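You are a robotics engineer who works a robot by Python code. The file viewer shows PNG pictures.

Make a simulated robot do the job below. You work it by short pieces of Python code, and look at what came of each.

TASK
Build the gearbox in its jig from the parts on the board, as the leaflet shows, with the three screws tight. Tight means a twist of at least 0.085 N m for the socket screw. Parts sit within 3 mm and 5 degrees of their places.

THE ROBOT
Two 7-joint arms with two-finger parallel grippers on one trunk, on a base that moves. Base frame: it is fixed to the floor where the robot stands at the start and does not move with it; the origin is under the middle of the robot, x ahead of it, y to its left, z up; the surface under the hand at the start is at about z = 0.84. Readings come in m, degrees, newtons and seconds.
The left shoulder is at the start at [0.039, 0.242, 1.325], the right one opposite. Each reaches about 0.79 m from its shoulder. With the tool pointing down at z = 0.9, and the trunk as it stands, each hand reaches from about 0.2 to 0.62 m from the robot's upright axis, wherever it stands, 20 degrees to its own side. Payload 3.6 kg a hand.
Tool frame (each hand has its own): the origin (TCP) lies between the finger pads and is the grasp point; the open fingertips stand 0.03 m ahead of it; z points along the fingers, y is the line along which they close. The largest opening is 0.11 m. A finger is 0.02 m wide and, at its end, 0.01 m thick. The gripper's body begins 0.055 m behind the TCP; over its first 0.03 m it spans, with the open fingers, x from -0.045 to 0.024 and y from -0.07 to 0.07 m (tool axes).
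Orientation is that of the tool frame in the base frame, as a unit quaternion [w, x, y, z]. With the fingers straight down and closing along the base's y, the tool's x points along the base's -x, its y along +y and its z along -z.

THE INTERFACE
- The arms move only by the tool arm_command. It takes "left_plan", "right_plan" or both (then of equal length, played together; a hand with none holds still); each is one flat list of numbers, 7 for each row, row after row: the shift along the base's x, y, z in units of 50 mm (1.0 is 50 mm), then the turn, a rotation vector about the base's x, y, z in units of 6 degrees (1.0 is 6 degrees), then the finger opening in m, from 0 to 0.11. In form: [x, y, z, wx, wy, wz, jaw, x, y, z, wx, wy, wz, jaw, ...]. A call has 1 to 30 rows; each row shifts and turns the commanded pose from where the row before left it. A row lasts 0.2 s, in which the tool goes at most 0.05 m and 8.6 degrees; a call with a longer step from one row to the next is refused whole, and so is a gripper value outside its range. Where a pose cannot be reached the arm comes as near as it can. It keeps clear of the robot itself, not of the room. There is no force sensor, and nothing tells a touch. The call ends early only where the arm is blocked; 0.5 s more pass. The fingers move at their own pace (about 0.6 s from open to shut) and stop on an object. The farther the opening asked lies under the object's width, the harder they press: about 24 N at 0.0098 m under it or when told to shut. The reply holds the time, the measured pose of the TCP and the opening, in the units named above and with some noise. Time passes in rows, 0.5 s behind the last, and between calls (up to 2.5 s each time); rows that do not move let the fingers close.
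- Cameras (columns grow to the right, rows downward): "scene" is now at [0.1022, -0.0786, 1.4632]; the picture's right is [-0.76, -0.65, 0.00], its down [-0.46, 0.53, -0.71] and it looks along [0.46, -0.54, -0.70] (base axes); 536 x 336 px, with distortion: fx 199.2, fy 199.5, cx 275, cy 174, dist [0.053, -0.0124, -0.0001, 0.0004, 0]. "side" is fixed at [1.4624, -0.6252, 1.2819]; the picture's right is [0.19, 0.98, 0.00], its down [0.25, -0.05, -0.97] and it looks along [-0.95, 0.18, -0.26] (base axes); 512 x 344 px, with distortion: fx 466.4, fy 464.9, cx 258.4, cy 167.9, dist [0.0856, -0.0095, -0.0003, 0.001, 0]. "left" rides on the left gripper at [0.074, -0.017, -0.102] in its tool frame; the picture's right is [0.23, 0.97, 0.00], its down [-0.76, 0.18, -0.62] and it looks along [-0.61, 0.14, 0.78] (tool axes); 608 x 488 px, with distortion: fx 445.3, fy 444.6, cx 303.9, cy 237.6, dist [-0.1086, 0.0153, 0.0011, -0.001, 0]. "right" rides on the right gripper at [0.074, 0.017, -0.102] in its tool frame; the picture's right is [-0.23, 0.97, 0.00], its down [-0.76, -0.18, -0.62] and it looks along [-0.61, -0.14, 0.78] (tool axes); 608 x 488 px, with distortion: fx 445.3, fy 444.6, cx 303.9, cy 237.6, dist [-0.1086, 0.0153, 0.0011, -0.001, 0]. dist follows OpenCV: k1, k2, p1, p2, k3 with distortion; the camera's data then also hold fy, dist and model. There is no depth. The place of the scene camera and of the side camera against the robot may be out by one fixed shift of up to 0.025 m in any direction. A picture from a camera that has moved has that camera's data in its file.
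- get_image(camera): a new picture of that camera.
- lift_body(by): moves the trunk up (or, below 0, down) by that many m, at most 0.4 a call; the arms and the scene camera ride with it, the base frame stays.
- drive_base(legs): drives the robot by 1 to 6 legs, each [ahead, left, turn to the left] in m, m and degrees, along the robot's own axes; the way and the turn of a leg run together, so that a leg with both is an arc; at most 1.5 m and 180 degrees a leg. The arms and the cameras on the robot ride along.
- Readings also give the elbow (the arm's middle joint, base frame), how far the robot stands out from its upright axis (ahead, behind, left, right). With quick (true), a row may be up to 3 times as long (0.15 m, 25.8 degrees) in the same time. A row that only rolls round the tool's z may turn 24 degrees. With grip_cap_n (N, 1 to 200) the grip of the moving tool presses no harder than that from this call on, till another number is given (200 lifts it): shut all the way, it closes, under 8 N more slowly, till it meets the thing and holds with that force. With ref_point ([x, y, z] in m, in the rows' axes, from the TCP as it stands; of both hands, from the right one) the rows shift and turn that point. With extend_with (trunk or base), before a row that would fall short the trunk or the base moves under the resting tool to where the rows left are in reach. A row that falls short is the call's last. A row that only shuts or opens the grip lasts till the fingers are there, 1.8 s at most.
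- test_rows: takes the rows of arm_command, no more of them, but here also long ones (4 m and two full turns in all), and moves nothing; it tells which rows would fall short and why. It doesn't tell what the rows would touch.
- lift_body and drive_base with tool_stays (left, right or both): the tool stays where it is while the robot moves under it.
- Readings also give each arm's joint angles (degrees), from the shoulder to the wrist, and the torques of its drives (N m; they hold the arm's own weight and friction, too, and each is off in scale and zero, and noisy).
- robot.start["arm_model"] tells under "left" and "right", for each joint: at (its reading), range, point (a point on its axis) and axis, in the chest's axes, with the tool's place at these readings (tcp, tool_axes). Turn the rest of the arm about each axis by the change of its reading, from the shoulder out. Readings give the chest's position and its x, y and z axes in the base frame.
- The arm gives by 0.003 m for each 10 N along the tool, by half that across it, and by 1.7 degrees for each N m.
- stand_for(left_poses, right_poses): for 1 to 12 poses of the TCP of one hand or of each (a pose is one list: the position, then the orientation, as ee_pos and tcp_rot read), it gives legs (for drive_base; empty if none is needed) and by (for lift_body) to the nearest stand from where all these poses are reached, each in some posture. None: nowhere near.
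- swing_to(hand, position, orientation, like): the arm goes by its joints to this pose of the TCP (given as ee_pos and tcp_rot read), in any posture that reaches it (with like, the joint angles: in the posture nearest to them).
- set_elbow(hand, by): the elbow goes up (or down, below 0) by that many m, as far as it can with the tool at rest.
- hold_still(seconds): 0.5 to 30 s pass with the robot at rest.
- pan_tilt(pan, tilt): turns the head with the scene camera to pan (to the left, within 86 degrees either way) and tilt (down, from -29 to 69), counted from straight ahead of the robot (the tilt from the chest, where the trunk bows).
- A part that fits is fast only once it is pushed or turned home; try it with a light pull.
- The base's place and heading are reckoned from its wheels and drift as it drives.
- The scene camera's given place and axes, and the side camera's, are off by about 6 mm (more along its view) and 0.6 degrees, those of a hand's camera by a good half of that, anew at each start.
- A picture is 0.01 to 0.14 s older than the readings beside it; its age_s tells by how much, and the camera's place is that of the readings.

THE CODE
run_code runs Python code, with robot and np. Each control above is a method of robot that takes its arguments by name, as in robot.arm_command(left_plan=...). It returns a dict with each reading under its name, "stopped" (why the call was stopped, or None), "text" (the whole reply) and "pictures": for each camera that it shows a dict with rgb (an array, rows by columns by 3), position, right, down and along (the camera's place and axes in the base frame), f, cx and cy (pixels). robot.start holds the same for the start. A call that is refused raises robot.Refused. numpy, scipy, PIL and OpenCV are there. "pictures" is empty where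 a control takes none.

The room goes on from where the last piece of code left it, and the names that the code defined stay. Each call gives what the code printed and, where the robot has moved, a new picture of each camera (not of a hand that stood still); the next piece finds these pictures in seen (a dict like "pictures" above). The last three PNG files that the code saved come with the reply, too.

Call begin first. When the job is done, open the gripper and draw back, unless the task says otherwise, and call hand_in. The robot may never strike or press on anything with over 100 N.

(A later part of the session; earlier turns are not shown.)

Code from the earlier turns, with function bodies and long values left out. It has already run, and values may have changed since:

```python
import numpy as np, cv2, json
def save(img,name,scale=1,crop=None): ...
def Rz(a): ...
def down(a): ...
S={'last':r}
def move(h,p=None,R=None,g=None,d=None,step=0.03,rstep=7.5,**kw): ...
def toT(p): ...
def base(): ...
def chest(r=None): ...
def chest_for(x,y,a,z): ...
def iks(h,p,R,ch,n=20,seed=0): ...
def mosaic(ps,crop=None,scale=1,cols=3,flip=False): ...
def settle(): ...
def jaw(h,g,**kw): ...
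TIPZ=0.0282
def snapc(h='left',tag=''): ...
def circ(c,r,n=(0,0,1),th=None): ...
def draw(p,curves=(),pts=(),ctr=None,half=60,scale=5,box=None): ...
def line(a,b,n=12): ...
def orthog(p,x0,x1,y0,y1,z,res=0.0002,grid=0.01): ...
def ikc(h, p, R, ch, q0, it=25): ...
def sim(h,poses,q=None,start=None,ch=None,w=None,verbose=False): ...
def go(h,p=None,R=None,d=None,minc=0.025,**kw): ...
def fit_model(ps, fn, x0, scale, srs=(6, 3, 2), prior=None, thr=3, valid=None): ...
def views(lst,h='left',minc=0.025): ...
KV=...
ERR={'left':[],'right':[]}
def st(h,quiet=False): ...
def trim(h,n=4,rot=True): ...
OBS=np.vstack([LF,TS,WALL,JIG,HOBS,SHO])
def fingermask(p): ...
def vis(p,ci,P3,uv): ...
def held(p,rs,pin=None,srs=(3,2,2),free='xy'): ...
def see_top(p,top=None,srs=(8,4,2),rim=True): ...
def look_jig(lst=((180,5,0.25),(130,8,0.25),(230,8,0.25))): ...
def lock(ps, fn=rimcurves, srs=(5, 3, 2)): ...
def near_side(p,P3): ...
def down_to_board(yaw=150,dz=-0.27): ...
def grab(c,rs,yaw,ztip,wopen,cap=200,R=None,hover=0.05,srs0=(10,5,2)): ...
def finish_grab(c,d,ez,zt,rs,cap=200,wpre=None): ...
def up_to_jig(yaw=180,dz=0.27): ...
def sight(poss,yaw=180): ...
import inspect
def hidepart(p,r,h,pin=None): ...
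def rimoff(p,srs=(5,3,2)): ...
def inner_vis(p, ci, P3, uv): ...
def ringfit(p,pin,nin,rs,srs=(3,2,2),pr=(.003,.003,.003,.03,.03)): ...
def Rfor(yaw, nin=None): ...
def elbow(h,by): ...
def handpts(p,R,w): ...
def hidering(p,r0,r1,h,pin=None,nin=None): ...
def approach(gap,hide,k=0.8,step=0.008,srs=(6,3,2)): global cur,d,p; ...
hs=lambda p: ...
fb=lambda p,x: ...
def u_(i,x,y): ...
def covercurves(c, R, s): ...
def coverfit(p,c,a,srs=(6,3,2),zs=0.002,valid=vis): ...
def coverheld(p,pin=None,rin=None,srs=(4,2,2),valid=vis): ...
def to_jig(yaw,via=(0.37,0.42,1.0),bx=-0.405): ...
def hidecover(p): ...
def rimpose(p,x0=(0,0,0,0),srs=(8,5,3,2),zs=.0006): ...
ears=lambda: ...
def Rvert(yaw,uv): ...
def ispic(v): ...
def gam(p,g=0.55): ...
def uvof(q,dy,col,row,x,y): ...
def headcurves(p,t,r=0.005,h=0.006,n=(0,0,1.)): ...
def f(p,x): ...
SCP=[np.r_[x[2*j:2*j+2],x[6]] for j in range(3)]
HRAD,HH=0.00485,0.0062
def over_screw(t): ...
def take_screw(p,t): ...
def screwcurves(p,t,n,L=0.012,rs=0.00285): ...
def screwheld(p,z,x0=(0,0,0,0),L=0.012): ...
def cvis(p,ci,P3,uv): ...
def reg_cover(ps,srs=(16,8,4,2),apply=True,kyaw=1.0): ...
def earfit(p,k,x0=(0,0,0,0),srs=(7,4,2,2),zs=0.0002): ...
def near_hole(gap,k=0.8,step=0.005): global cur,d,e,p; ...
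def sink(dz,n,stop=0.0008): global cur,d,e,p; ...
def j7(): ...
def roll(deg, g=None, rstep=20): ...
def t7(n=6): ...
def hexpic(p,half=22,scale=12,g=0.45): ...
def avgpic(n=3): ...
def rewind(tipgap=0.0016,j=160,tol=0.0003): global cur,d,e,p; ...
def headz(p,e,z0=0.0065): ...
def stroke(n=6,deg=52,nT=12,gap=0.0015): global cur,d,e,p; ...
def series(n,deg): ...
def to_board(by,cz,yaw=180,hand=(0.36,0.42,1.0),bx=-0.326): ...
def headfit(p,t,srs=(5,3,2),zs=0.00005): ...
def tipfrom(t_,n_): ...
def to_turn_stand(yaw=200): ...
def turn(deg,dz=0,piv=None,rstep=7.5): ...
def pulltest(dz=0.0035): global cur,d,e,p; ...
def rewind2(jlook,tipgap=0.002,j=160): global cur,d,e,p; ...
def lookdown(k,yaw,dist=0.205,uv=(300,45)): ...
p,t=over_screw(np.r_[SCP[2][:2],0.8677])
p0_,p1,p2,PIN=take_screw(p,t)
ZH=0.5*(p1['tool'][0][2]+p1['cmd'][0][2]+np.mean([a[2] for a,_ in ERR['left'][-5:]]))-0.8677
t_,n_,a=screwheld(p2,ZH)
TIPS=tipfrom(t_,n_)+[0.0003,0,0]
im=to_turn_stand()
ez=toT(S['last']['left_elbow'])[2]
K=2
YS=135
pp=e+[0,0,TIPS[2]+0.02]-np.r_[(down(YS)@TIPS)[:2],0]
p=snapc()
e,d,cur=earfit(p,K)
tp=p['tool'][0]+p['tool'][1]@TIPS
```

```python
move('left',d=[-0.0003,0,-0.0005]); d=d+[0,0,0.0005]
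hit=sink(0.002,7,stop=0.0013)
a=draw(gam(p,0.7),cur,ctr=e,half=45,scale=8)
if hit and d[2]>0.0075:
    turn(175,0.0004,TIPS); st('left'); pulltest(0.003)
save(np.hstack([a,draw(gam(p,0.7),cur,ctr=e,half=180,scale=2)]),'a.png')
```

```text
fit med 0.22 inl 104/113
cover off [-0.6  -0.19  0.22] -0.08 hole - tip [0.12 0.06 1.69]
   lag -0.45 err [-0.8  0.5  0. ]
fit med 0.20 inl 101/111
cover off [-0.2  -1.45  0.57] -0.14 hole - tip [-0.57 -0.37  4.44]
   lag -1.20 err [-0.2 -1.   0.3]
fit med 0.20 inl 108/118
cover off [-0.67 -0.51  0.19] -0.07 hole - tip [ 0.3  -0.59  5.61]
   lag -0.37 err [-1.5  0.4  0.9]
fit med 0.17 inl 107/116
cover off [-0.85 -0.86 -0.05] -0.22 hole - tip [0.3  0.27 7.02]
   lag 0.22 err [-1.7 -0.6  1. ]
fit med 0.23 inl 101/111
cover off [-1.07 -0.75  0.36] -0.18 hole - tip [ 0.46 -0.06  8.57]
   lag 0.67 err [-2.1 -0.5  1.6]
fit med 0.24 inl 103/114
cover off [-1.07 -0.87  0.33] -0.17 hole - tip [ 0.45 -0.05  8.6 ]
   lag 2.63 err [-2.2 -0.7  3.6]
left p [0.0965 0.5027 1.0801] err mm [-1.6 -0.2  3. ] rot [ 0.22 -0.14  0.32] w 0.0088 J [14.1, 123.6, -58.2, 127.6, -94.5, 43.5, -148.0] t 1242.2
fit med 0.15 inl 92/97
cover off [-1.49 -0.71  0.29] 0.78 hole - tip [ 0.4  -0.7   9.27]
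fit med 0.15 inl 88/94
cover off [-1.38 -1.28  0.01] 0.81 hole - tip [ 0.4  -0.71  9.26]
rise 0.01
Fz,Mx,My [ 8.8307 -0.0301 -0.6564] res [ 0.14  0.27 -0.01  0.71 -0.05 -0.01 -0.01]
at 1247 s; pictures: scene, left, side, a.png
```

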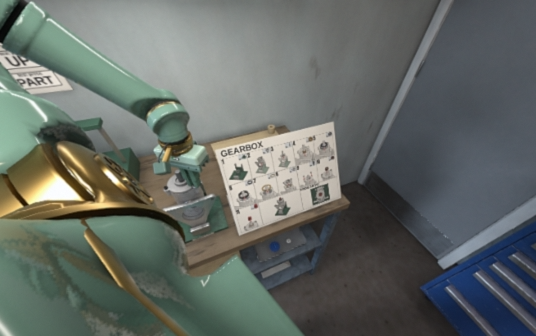

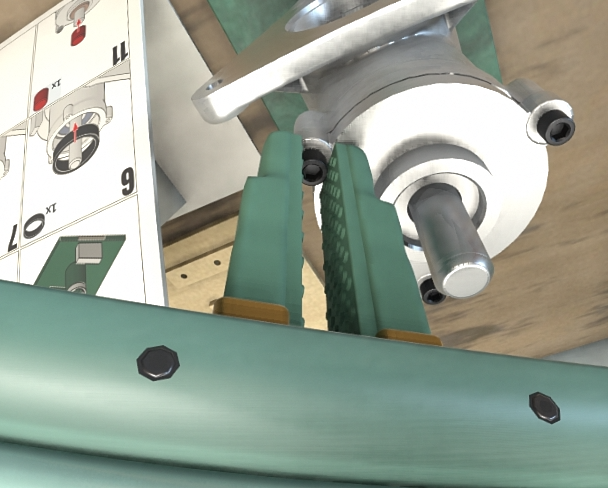

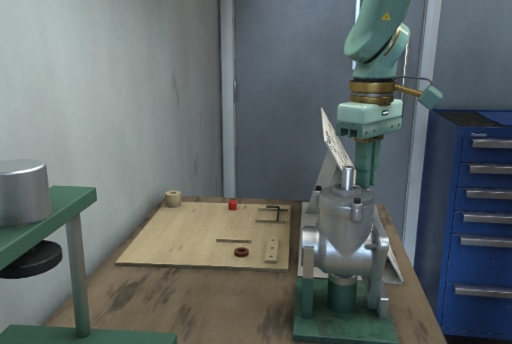

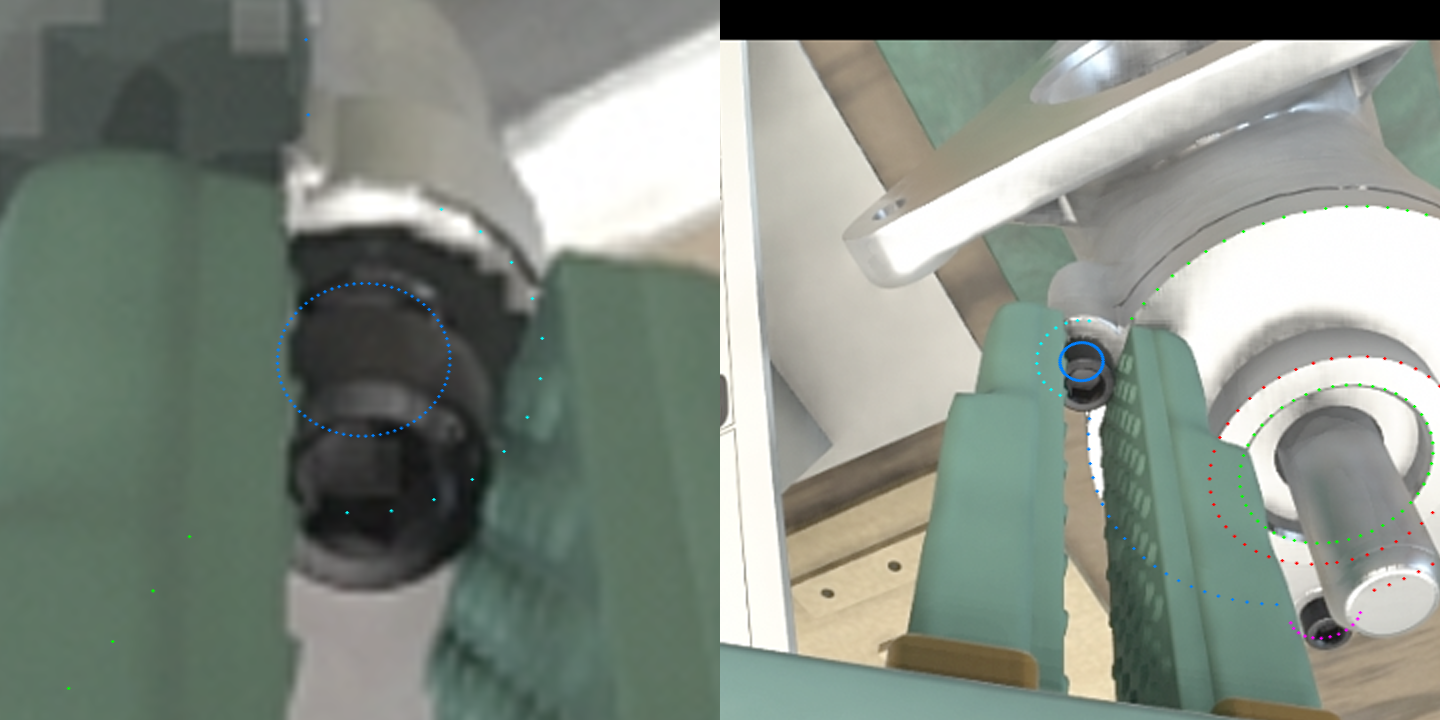

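```python
TIPS=np.array([0,0,0.0396]); IM=[]
def fstroke(jlook,gap=0.002):
    im,hz=rewind2(jlook,gap); IM.append(im)
    jaw('left',0.0); settle(); IM.append(hexpic(avgpic(2),scale=7))
    for a_ in (150,80,80):
        turn(a_,a_/400*0.001); IM.append(hexpic(avgpic(2),scale=7))
    st('left')
for s in range(4): fstroke(25,0.002 if s<3 else 0.0015)
save(mosaic(IM,cols=5),'a.png')
```

```text
fit med 0.23 inl 90/104
cover off [-0.63 -0.06  0.87] 0.08 hole - tip [-0.83  0.09  7.45]
fit med 0.26 inl 31/43
  head top over ear 7.37 [-0.01 -0.1 ]
fit med 0.24 inl 95/110
cover off [-0.78 -0.83  0.21] 0.15 hole - tip [ 0.13 -0.17  8.72]
fit med 0.24 inl 97/109
cover off [-0.72 -1.34  0.51] 0.01 hole - tip [0.36 1.3  9.64]
fit med 0.28 inl 90/107
cover off [-0.46 -0.82  0.4 ] -3.21 hole - tip [-1.95  2.48  9.94]
  tip gap 1.46
left p [0.0968 0.5041 1.0779] err mm [-1.1  0.5  0.9] rot [0.04 0.16 0.05] w 0.009 J [13.4, 123.8, -58.3, 127.9, -94.5, 42.3, -148.2] t 1268.1
fit med 0.25 inl 94/102
cover off [-1.3  -1.34 -0.24] -0.26 hole - tip [-0.71 -0.45  7.71]
fit med 0.20 inl 31/42
  head top over ear 7.09 [-0.01 -0.13]
fit med 0.24 inl 96/107
cover off [-0.16 -1.28 -0.52] -1.94 hole - tip [-0.45  0.2   9.36]
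  tip gap 2.04
left p [0.0964 0.5029 1.0765] err mm [-1.  -0.4 -0.2] rot [-0.02  0.26  0.12] w 0.0087 J [13.5, 123.6, -58.1, 127.6, -94.2, 42.7, -149.4] t 1287.5
fit med 0.24 inl 97/106
cover off [-1.41 -0.92  0.11] -1.69 hole - tip [-0.56  0.15  7.28]
fit med 0.09 inl 42/46
  head top over ear 6.91 [-0.   -0.28]
fit med 0.22 inl 102/111
cover off [-0.44 -0.79  0.14] -1.81 hole - tip [-0.03  0.2   8.82]
fit med 0.24 inl 99/105
cover off [-1.36 -1.36 -0.05] -0.42 hole - tip [ 0.63 -0.42 10.24]
  tip gap 1.16
left p [0.0969 0.5022 1.077 ] err mm [-0.1 -1.4  1.5] rot [-0.06  0.1   0.59] w 0.0087 J [11.8, 123.9, -57.4, 127.7, -93.9, 41.5, -148.0] t 1307.0
fit med 0.25 inl 97/106
cover off [-1.16 -1.45 -0.55] -1.75 hole - tip [-0.19  0.38  8.69]
fit med 0.21 inl 37/48
  head top over ear 5.45 [-0.01 -0.01]
fit med 0.25 inl 98/104
cover off [-1.21 -1.17  0.22] -0.40 hole - tip [ 1.33 -0.74  9.19]
fit med 0.24 inl 100/106
cover off [-1.78 -1.85  0.28] -0.45 hole - tip [-0.16 -0.74  9.79]
  tip gap 1.61
left p [0.0963 0.5019 1.0785] err mm [-1.4 -1.4  3.5] rot [0.08 0.31 0.16] w 0.0083 J [12.5, 123.7, -57.6, 127.2, -93.3, 42.2, -149.7] t 1327.0
at 1327 s; pictures: scene, side, a.png
```

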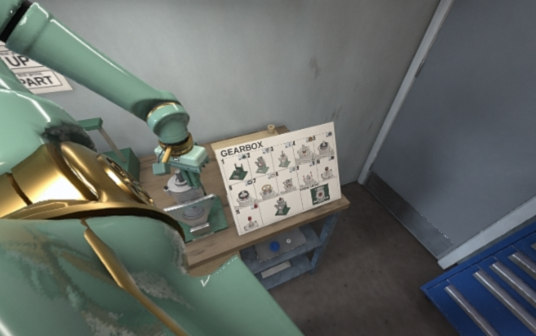

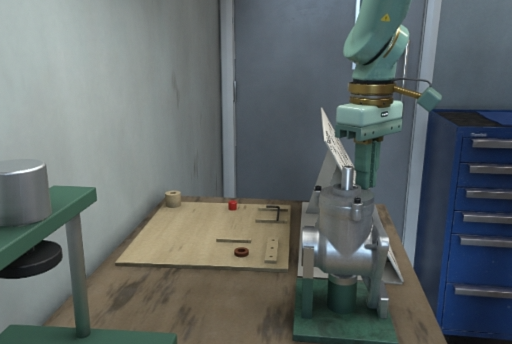

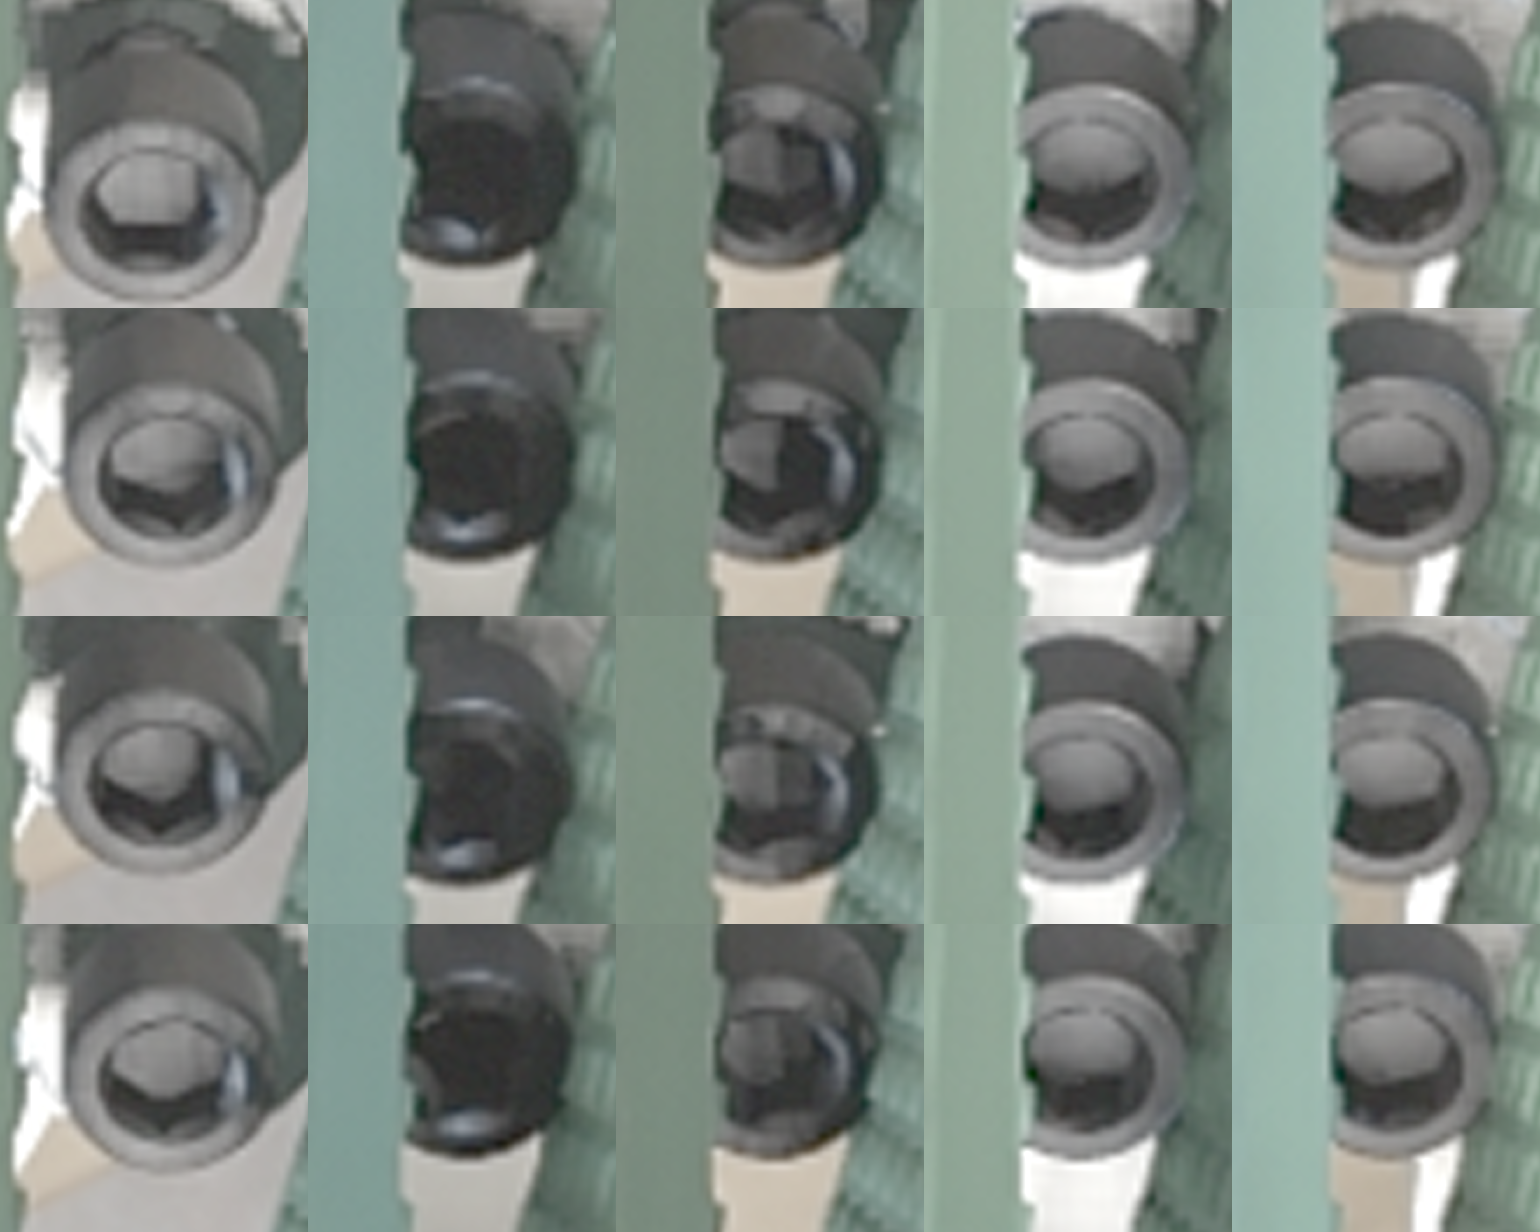

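```python
jaw('left',0.0145); move('left',d=[0,0,0.004]); roll(40-j7()); move('left',d=[0,0,0.02],step=0.005); move('left',d=[0,0,0.05],g=0.04); trim('left',1,rot=False)
go('left',[0.2,0.55,1.2],down(180),g=0.11); st('left')
save(np.vstack([np.hstack([orthog(q,0.19,0.33,0.05,0.23,0.86,res=0.00022) for q in KV[i:i+2]]) for i in (0,2)]),'a.png')
```

```text
trim [-1.4 -1.4  3.5] [0. 0. 0.] 1
left p [0.1996 0.5498 1.2002] err mm [-0.4 -0.2  0.2] rot [ 0.02 -0.16  0.41] w 0.1103 J [27.4, 132.6, -60.0, 106.5, -74.2, 68.3, 27.3] t 1335.2
at 1335 s; pictures: scene, left, side, a.png
```

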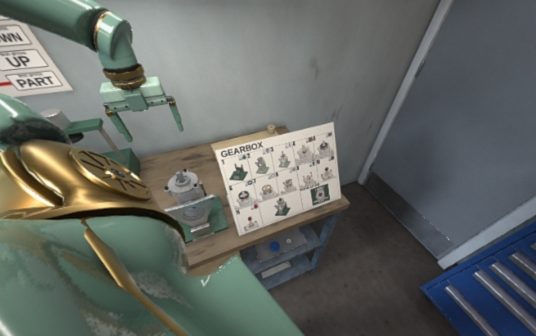

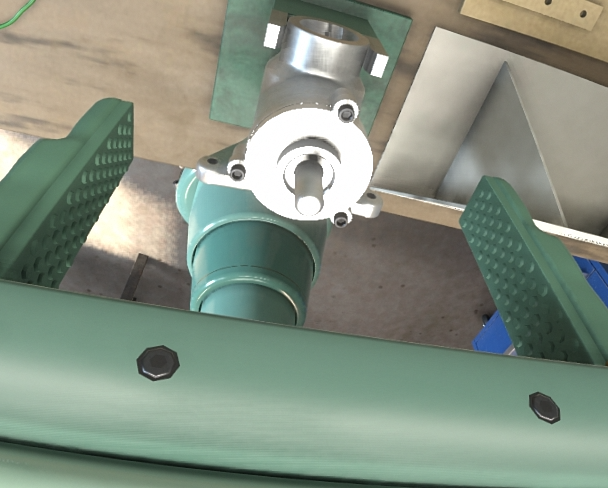

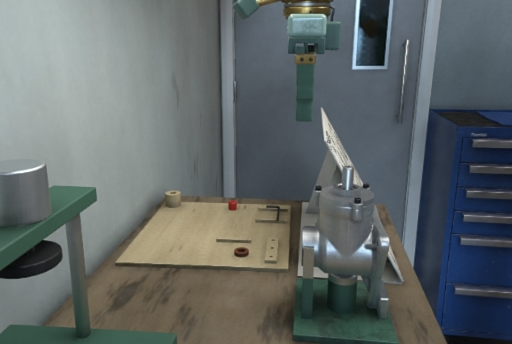

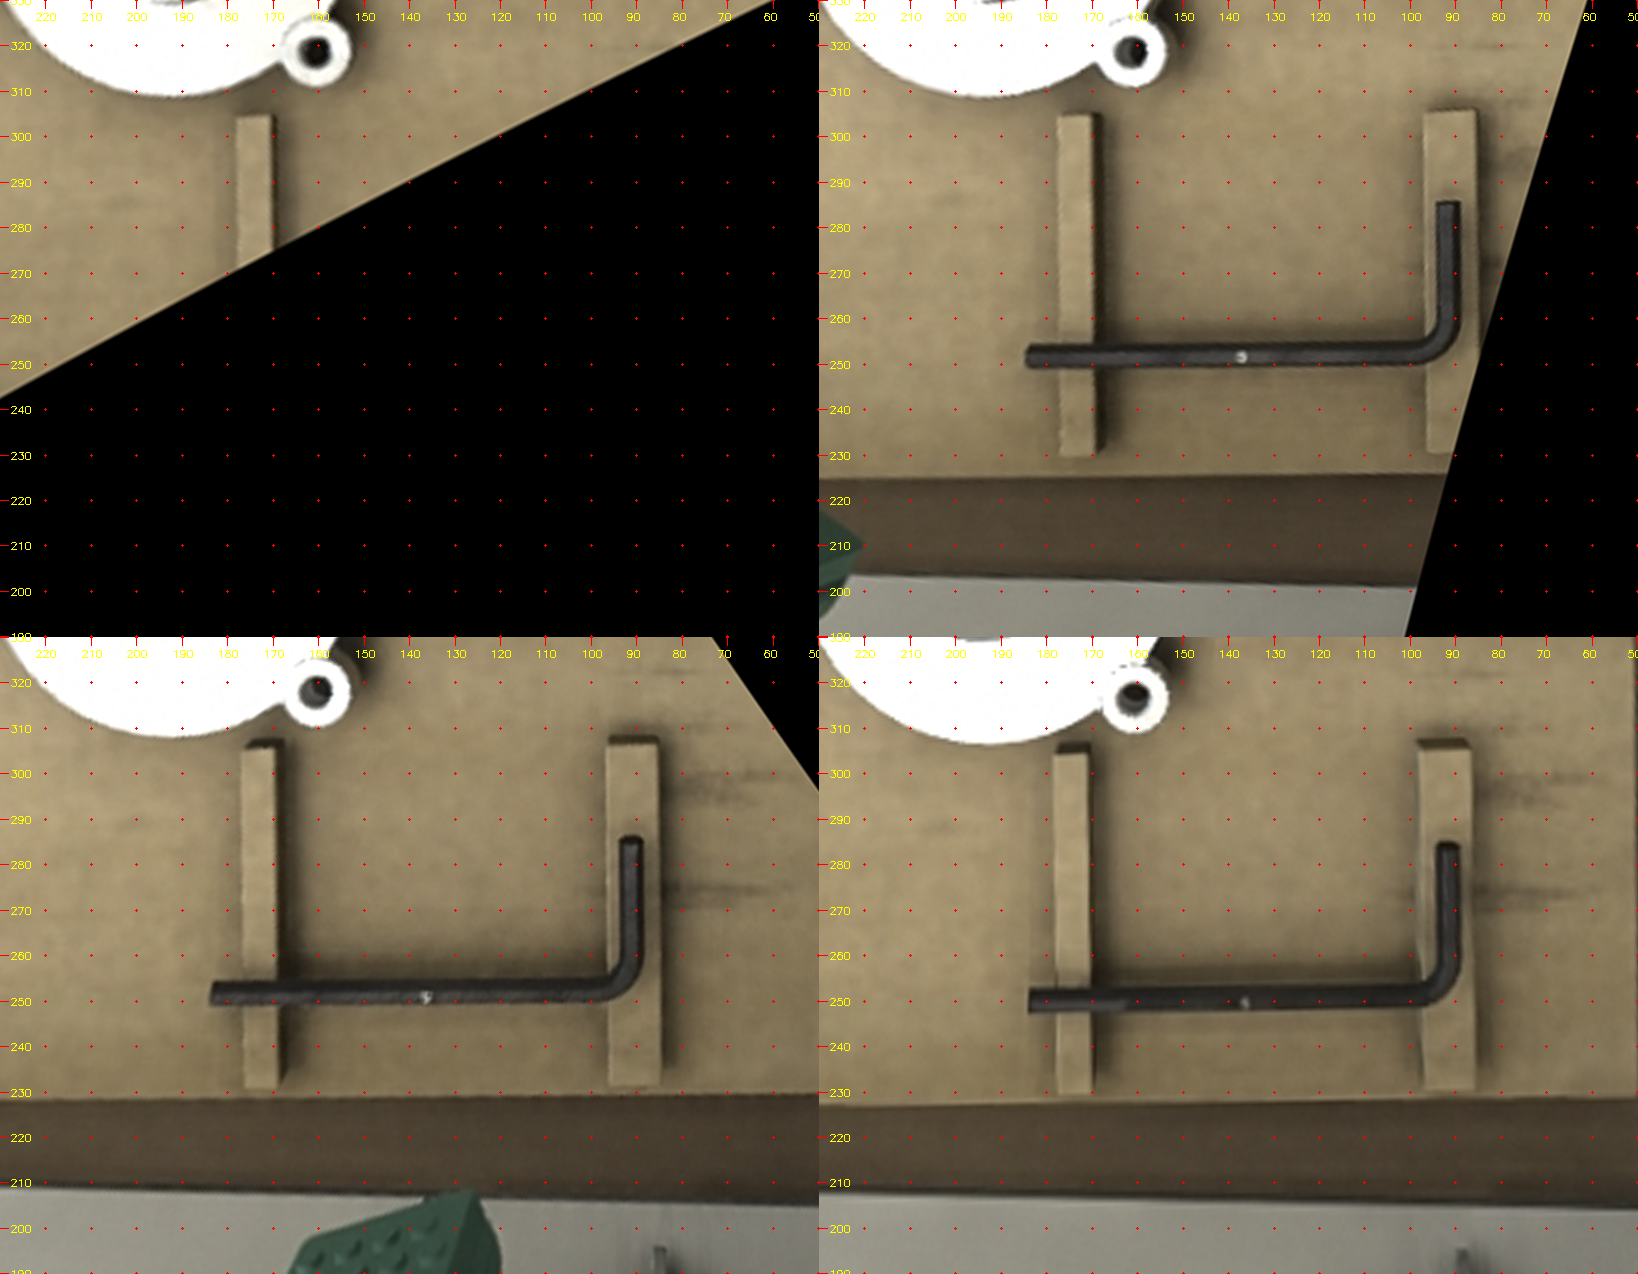

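```python
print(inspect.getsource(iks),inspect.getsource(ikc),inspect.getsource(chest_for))
im=np.zeros((700,1400,3),np.uint8)
for o in OBS:
    cv2.circle(im,(int(650-o[1]*600),int(650-o[0]*1000)),1,(255,255,255),-1); cv2.circle(im,(int(800+o[0]*1000),int(650-(o[2]-0.8)*1000)),1,(255,255,0),-1)
save(im,'a.png')
def Rpick(al): 
    a=np.radians(al); z=np.array([0,np.sin(a),-np.cos(a)]); x=np.array([0,np.cos(a),np.sin(a)]); return np.stack([x,np.cross(z,x),z],1)
KG=np.array([0.2515,0.138,0.860])
import time; t0=time.time()
for by,cz,hd in ((0.3,1.3,-70),(0.2,1.3,-70),(0.1,1.3,-70),(0.1,1.2,-70),(0.0,1.25,-70),(0.2,1.38,-70)):
    ch=chest_for(-0.325,by,hd,cz); R=Rpick(45); pp=KG-R[:,2]*TIPZ
    r_=iks('left',pp,R,ch,12); print(by,cz,[(round(float(c),3),np.round(q).astype(int).tolist()) for c,q,e in r_[:3]])
print(time.time()-t0)
```

```text
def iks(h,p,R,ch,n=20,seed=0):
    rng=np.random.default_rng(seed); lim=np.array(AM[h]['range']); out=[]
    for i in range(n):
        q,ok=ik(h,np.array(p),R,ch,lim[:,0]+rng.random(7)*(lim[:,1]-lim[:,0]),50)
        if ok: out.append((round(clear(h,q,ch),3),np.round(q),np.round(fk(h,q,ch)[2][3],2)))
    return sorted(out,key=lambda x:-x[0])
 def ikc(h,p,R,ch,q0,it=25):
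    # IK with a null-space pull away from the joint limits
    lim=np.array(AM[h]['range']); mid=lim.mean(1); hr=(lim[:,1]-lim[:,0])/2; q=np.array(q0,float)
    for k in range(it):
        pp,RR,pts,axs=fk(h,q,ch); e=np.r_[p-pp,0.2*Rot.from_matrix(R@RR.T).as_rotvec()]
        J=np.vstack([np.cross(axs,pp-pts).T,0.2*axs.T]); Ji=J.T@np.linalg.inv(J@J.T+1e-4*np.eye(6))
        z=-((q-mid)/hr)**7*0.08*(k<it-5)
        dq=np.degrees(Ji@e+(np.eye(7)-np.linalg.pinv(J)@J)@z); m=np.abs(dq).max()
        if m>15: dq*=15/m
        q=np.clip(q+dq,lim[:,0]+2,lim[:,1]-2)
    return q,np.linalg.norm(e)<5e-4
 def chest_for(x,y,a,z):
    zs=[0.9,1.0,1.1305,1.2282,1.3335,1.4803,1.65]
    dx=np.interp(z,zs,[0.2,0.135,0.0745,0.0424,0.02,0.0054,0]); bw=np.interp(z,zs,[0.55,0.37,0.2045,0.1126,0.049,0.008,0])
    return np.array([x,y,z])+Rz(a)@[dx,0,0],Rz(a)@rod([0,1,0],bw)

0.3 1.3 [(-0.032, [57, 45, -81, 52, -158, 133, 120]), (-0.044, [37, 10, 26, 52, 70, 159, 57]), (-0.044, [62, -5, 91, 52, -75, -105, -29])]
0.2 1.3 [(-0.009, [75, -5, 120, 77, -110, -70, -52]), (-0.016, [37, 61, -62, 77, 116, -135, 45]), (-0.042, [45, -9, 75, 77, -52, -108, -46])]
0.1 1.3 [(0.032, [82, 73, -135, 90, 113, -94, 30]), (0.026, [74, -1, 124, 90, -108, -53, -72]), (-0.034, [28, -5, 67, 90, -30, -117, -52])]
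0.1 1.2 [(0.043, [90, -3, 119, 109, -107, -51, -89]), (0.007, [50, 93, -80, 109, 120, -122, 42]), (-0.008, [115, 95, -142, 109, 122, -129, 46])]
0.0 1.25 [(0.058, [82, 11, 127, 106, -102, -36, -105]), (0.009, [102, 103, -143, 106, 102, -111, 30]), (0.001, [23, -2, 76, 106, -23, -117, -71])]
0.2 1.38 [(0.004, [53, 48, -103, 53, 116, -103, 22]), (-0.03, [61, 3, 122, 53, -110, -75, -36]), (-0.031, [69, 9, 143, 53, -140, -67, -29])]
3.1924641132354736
at 1335 s; pictures: a.png
```

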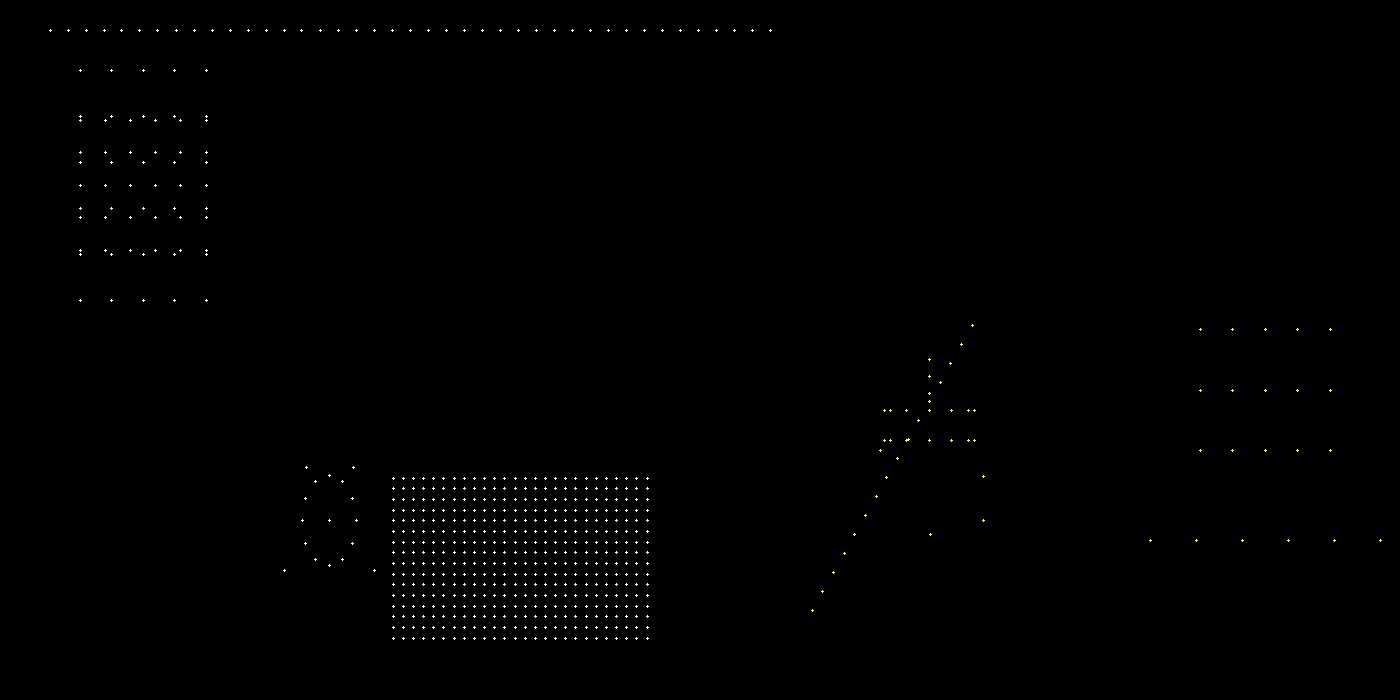

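```python
# add the leaflet's ribs and foot, and the jig's uprights and neck, to the obstacles
ribs=[[0.205-(0.205-0.11)*s,y_,0.842+0.17*s] for y_ in(0.085,0.34) for s in np.linspace(0,1,10)]
jigp=[[0.2,y_,z_] for y_ in(0.49,0.535,0.58) for z_ in(0.86,0.9,0.94,0.98)]
OBS=np.vstack([OBS,ribs,jigp])
def Rlean(phi,tilt):
    # tool leaning so that it points along azimuth phi; tilt>0: camera on the upper side, tilt<0: camera on the lower side
    a=np.radians(abs(tilt)); h=np.array([np.cos(np.radians(phi)),np.sin(np.radians(phi)),0]); z=h*np.sin(a)-np.array([0,0,np.cos(a)]); x=(h*np.cos(a)+np.array([0,0,np.sin(a)]))*np.sign(tilt)
    return np.stack([x,np.cross(z,x),z],1)
def trial(poses,by,cz,q0=np.array([-20,122,-12,86,-68,62,40.]),p0=(0.37,0.36,0.98),yaw0=180,bx=-0.324):
    ch=chest_for(bx,by,-70,cz); q,ok=ikc('left',np.array(p0),down(yaw0),ch,q0,60)
    return sim('left',poses,q=q,start=(np.array(p0),down(yaw0)),ch=ch,w=0.02)
for by,cz in ((0.52,1.19),(0.44,1.2),(0.52,1.12)):
  for phi in (-150,-135,-110,180,150,125):
    R=Rlean(phi,-45); g=np.array([0.255,0.373 if phi<0 else 0.293,0.85+0.048]); pp=g-R[:,2]*0.022
    print(by,cz,phi,trial([(np.array([0.34,g[1],1.0]),down(phi)),(pp+[0.02,0,0.04],R),(pp,R)],by,cz))
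```

```text
0.52 1.19 -150 (True, 0.06, array([ 14.,  99., -45.,  84., -47.,  80.,  36.]), 23)
0.52 1.19 -135 (True, 0.04, array([ 31., 104., -66.,  92., -35.,  64.,  46.]), 23)
0.52 1.19 -110 (True, 0.014, array([ 57., 111., -91., 107., -27.,  37.,  69.]), 22)
0.52 1.19 180 (True, 0.034, array([-64., 124.,  15.,  59., -41., 103.,   2.]), 2)
0.52 1.19 150 (False, 0.039, array([-64., 138.,  10.,  49., -52., 118., -29.]), 2)
0.52 1.19 125 (False, 0.047, array([-64., 144.,  12.,  52., -66., 117., -41.]), 2)
0.44 1.2 -150 (True, 0.06, array([ 28., 104., -71.,  85., -41.,  81.,  22.]), 21)
0.44 1.2 -135 (True, 0.04, array([ 42., 109., -86.,  92., -31.,  68.,  32.]), 20)
0.44 1.2 -110 (True, 0.014, array([  66.,  118., -106.,  105.,  -26.,   45.,   55.]), 19)
0.44 1.2 180 (True, 0.04, array([-53., 111.,   9.,  70., -51.,  99.,   3.]), 13)
0.44 1.2 150 (True, 0.043, array([-61., 125.,   9.,  65., -59., 107., -21.]), 5)
0.44 1.2 125 (True, 0.052, array([-61., 132.,  10.,  70., -71., 106., -31.]), 5)
0.52 1.12 -150 (True, 0.03, array([ 36., 109., -58.,  93., -47.,  85.,  37.]), 19)
0.52 1.12 -135 (True, 0.04, array([ 51., 114., -73., 100., -41.,  71.,  51.]), 18)
0.52 1.12 -110 (True, 0.014, array([ 70., 122., -88., 114., -42.,  47.,  81.]), 18)
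0.52 1.12 180 (True, 0.018, array([-36., 117.,   8.,  72., -53., 106.,  10.]), 21)
0.52 1.12 150 (True, -0.006, array([-48., 131.,  10.,  64., -63., 120., -22.]), 14)
0.52 1.12 125 (True, 0.003, array([-49., 137.,  12.,  67., -76., 122., -37.]), 6)
at 1335 s; pictures: none, as the robot has not moved
```

```python
for by,cz in ((0.40,1.2),(0.36,1.2),(0.36,1.23),(0.30,1.23),(0.30,1.27),(0.25,1.27),(0.2,1.27)):
    pp=np.r_[KG[:2],0.853+TIPZ]
    a=trial([(np.array([0.33,0.16,0.98]),down(230)),(pp+[0.01,0,0.05],down(270)),(pp,down(270))],by,cz,p0=(0.37,by-0.14,0.99))
    R=Rlean(-90,45); g=np.array([0.345,0.248,0.861]); pp=g-R[:,2]*0.022
    b=trial([(np.array([0.36,0.26,0.98]),down(90)),(pp+[0,0,0.05],R),(pp,R)],by,cz,p0=(0.37,by-0.14,0.99))
    print(by,cz,a,b)
print(trial([(np.array([0.36,0.26,0.98]),down(90)),(pp+[0,0,0.05],R),(pp,R)],0.52,1.19))
```

```text
0.4 1.2 (True, 0.024, array([-47., 135.,   3.,  96., -65.,  39., 162.]), 10) (True, 0.056, array([  71.,  102., -107.,   92.,  -17.,   27., -105.]), 29)
0.36 1.2 (True, 0.026, array([-41., 132.,  -4., 103., -69.,  36., 164.]), 8) (True, 0.057, array([  80.,  107., -116.,   92.,  -20.,   32., -108.]), 29)
0.36 1.23 (True, 0.025, array([-51., 134.,  -1.,  98., -63.,  31., 162.]), 10) (True, 0.065, array([  76.,  101., -120.,   88.,   -4.,   31., -122.]), 27)
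0.3 1.23 (True, 0.027, array([-43., 130., -12., 106., -70.,  25., 166.]), 6) (True, 0.043, array([  87.,  109., -130.,   86.,  -14.,   38., -123.]), 17)
0.3 1.27 (True, 0.027, array([-56., 130.,  -6., 100., -66.,  21., 166.]), 6) (True, 0.056, array([  80.,   98., -138.,   79.,   14.,   40., -145.]), 9)
0.25 1.27 (True, 0.028, array([-51., 127., -15., 105., -72.,  16., 170.]), 2) (False, 0.041, array([  93.,  106., -145.,   76.,    1.,   46., -142.]), 2)
0.2 1.27 (True, 0.028, array([-48., 127., -26., 109., -63.,   6., 163.]), 9) (False, 0.013, array([ 104.,  116., -145.,   71.,  -21.,   53., -135.]), 2)
(True, 0.003, array([ -9.,  66.,  11.,  88., -99.,  50., -53.]), 24)
at 1335 s; pictures: none, as the robot has not moved
```

```python
R=Rlean(-150,-45); g=np.array([0.255,0.373,0.85+0.048]); pp=g-R[:,2]*0.022
print(trial([(np.array([0.34,g[1],1.0]),down(210)),(pp+[0.02,0,0.04],R),(pp,R)],0.39,1.2))
go('left',[0.24,0.52,1.22],down(200))
to_board(0.39,1.205,200,hand=(0.38,0.40,1.06))
ps=sight([[0.39,0.28,0.98],[0.36,0.19,0.975]],200)
KV2=views([(KG,200,-10,0.19,(300,150)),(KG,240,-8,0.18,(300,150)),(KG,170,-22,0.18,(300,170))])
save(np.vstack([draw(gam(q,0.5),[],ctr=KG,half=150,scale=3)[150:750] for q in KV2]),'a.png')
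```

```text
(True, 0.06, array([ 34., 108., -83.,  85., -40.,  83.,  14.]), 18)
base (array([-0.3196,  0.3914]), np.float64(-70.6)) None [0.384, 0.293, 0.743, 0.611] []
chest [-0.3057  0.3499  1.2072] None []
left p [0.3609 0.4001 1.062 ] err mm [0. 0. 0.] rot [0. 0. 0.] w 0.1103 J [19.8, 134.0, -58.5, 98.8, -60.2, 63.9, 37.1] t 1341.4
elbow [0.1479 0.5216 1.4025]
left p [0.3905 0.2785 0.9786] err mm [ 0.5 -1.5 -1.4] rot [-0.06 -0.1   0.05] w 0.1103 J [-9.7, 118.4, -26.8, 85.2, -67.4, 61.9, 52.5] t 1343.5
left p [0.3586 0.1889 0.9732] err mm [-1.4 -1.1 -1.8] rot [-0.06 -0.1   0.05] w 0.1103 J [-29.0, 123.5, -6.0, 83.6, -66.2, 61.5, 62.8] t 1345.2
reg 51 / 51 shift [-2.8 -5.6] yaw -0.75 rms 0.43
frame -103.25204319349092 [ 0.3848 -0.1186  0.    ] base (array([-0.3197,  0.388 ]), np.float64(-69.85))
reg 54 / 54 shift [-0. -0.] yaw -0.00 rms 0.43
frame -103.25543147950361 [ 0.3848 -0.1186  0.    ] base (array([-0.3197,  0.388 ]), np.float64(-69.84))
left p [0.2709 0.1459 0.9234] err mm [-1.5 -1.2 -0.4] rot [-0.02  0.15  0.  ] w 0.1103 J [-40.9, 124.0, 5.7, 91.2, -60.2, 53.4, 71.2] t 1347.0
left p [0.2567 0.1504 0.9141] err mm [-1.9 -0.7 -2.3] rot [-0.    0.14 -0.16] w 0.1103 J [-37.0, 130.6, -4.8, 100.2, -53.7, 34.9, 119.0] t 1349.2
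left p [0.2824 0.1334 0.9035] err mm [-1.7 -0.8 -1.6] rot [0.08 0.05 0.14] w 0.1103 J [-61.5, 126.7, 21.0, 68.5, -54.3, 77.7, 20.4] t 1352.1
at 1352 s; pictures: scene, right, left, side, a.png
```

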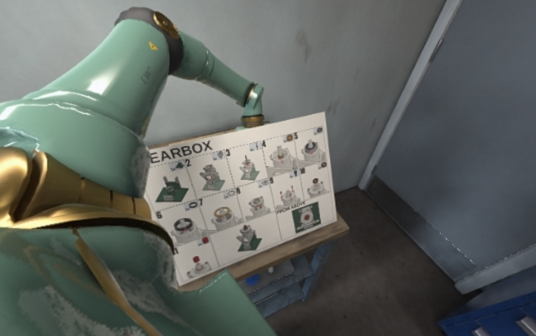

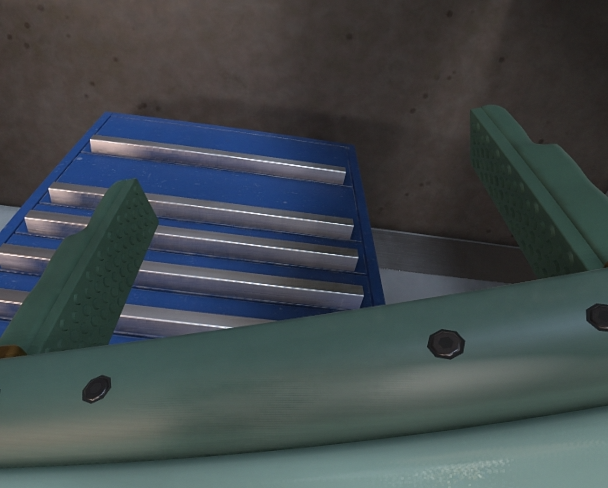

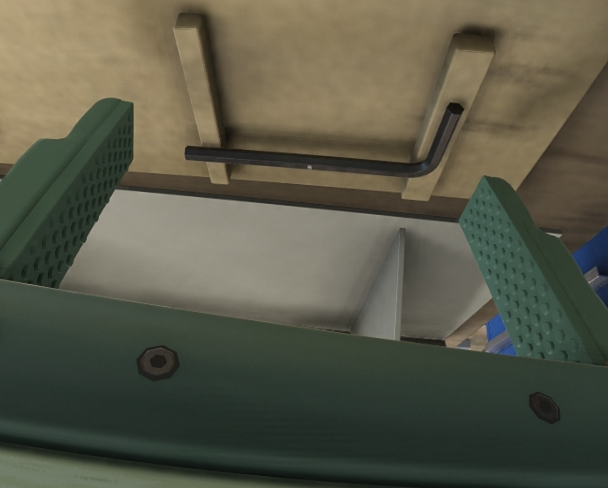

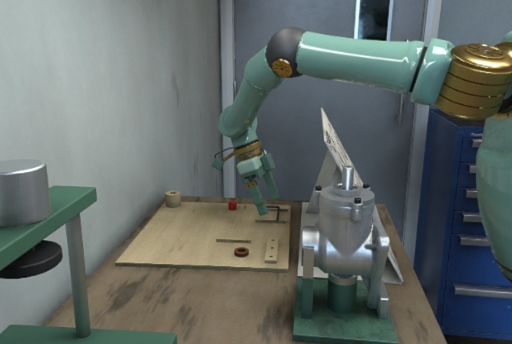

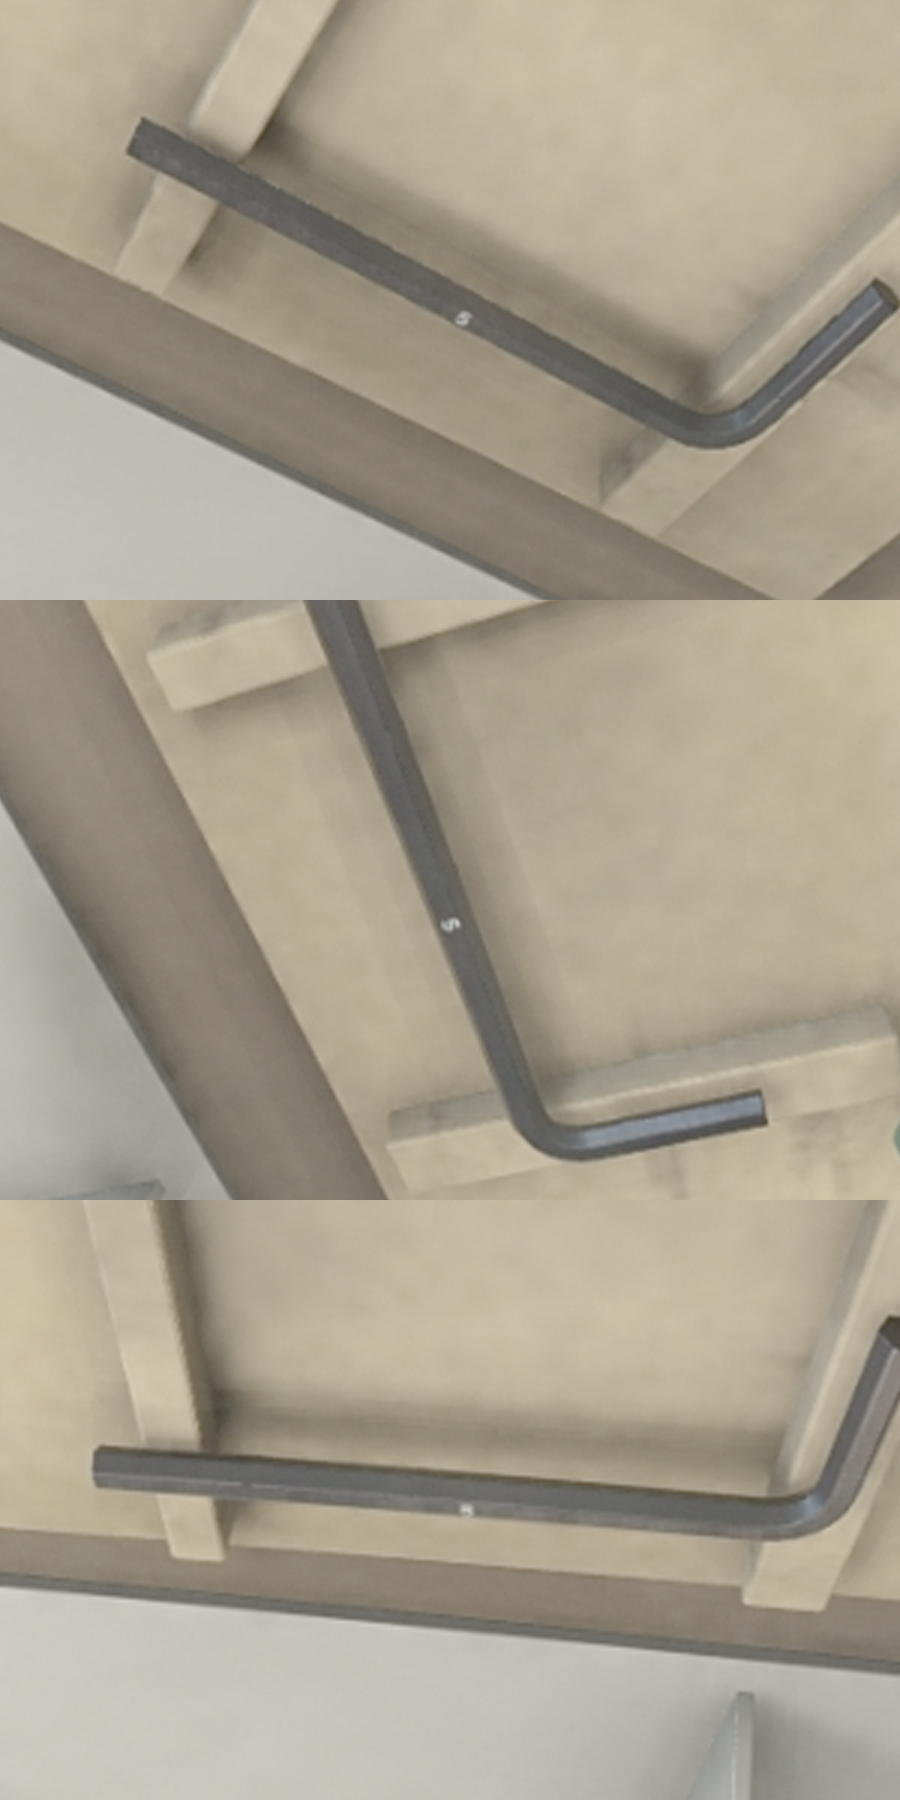

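```python
st('left'); print(base(),chest()[0])
def keycurves(p,B,R,L=0.0925,Ls=0.0345,ends=True):
    # B: where the two arms' centre lines meet; R columns: long arm's direction, short arm's direction, normal
    u,v,w=R.T; out=[]
    def sil(A0,A1,ax,e1,n):
        mid=(A0+A1)/2; view=mid-p['position']; s_=np.cross(ax,view); s_/=np.linalg.norm(s_)
        cs=[0.002887*(np.cos(t)*e1+np.sin(t)*w) for t in np.radians(np.arange(0,360,60))]; k=[c_@s_ for c_ in cs]
        return [(line(A0+cs[i],A1+cs[i],n),0) for i in(int(np.argmax(k)),int(np.argmin(k)))]
    out+=sil(B+u*0.012,B+u*(L-0.002),u,v,40); out+=sil(B+v*0.012,B+v*(Ls-0.002),v,u,12)
    if ends:
        for E_,ax,e1 in((B+u*L,u,v),(B+v*Ls,v,u)):
            view=E_-p['position']; view/=np.linalg.norm(view); s_=np.cross(ax,view); s_/=np.linalg.norm(s_); f_=np.cross(s_,ax); f_*=np.sign(f_@(ax-view*(ax@view)) +1e-9)
            out.append((line(E_+f_*0.0024-s_*0.0012,E_+f_*0.0024+s_*0.0012,5),0))
    return out
RK0=np.array([[0,1,0],[1,0,0],[0,0,-1.]]).T
VV=[gam(q,0.7) for q in KV2]
def f(p,x):
    k=[i for i,v in enumerate(VV) if v is p][0]; return keycurves(p,x[:3]+x[6+3*k:9+3*k],Rz(np.degrees(x[3]))@RK0,x[4],x[5])
x=fit_model(VV,f,np.r_[0.252,0.0915,0.860,0.01,0.0925,0.0345,np.zeros(9)],[.001]*3+[.02]+[.001]*11,srs=(7,4,2,2),prior=[.005]*3+[.1,.003,.003]+[.0005]*9,valid=vis)
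print(np.round(x*1000,2),np.degrees(x[3]))
KB,KR,KL,KS=x[:3].copy(),Rz(np.degrees(x[3]))@RK0,x[4],x[5]; KB0,KR0=KB.copy(),KR.copy()
save(np.hstack([draw(q,[a for a,_ in f(q,x)],ctr=KG,half=165,scale=2) for q in VV]),'a.png')
```

```text
left p [0.2824 0.1334 0.9035] err mm [-1.7 -0.8 -1.6] rot [0.08 0.05 0.14] w 0.1103 J [-61.5, 126.7, 21.0, 68.5, -54.3, 77.7, 20.4] t 1352.1
(array([-0.3197,  0.388 ]), np.float64(-69.84)) [-0.3056  0.3445  1.2064]
fit med 0.09 inl 343/351
[248.98  87.56 854.53  18.07  96.    34.55  -0.01  -0.03  -0.07   1.52  -1.78  -0.69  -0.73   1.79   0.92] 1.0351410800206522
at 1352 s; pictures: a.png
```

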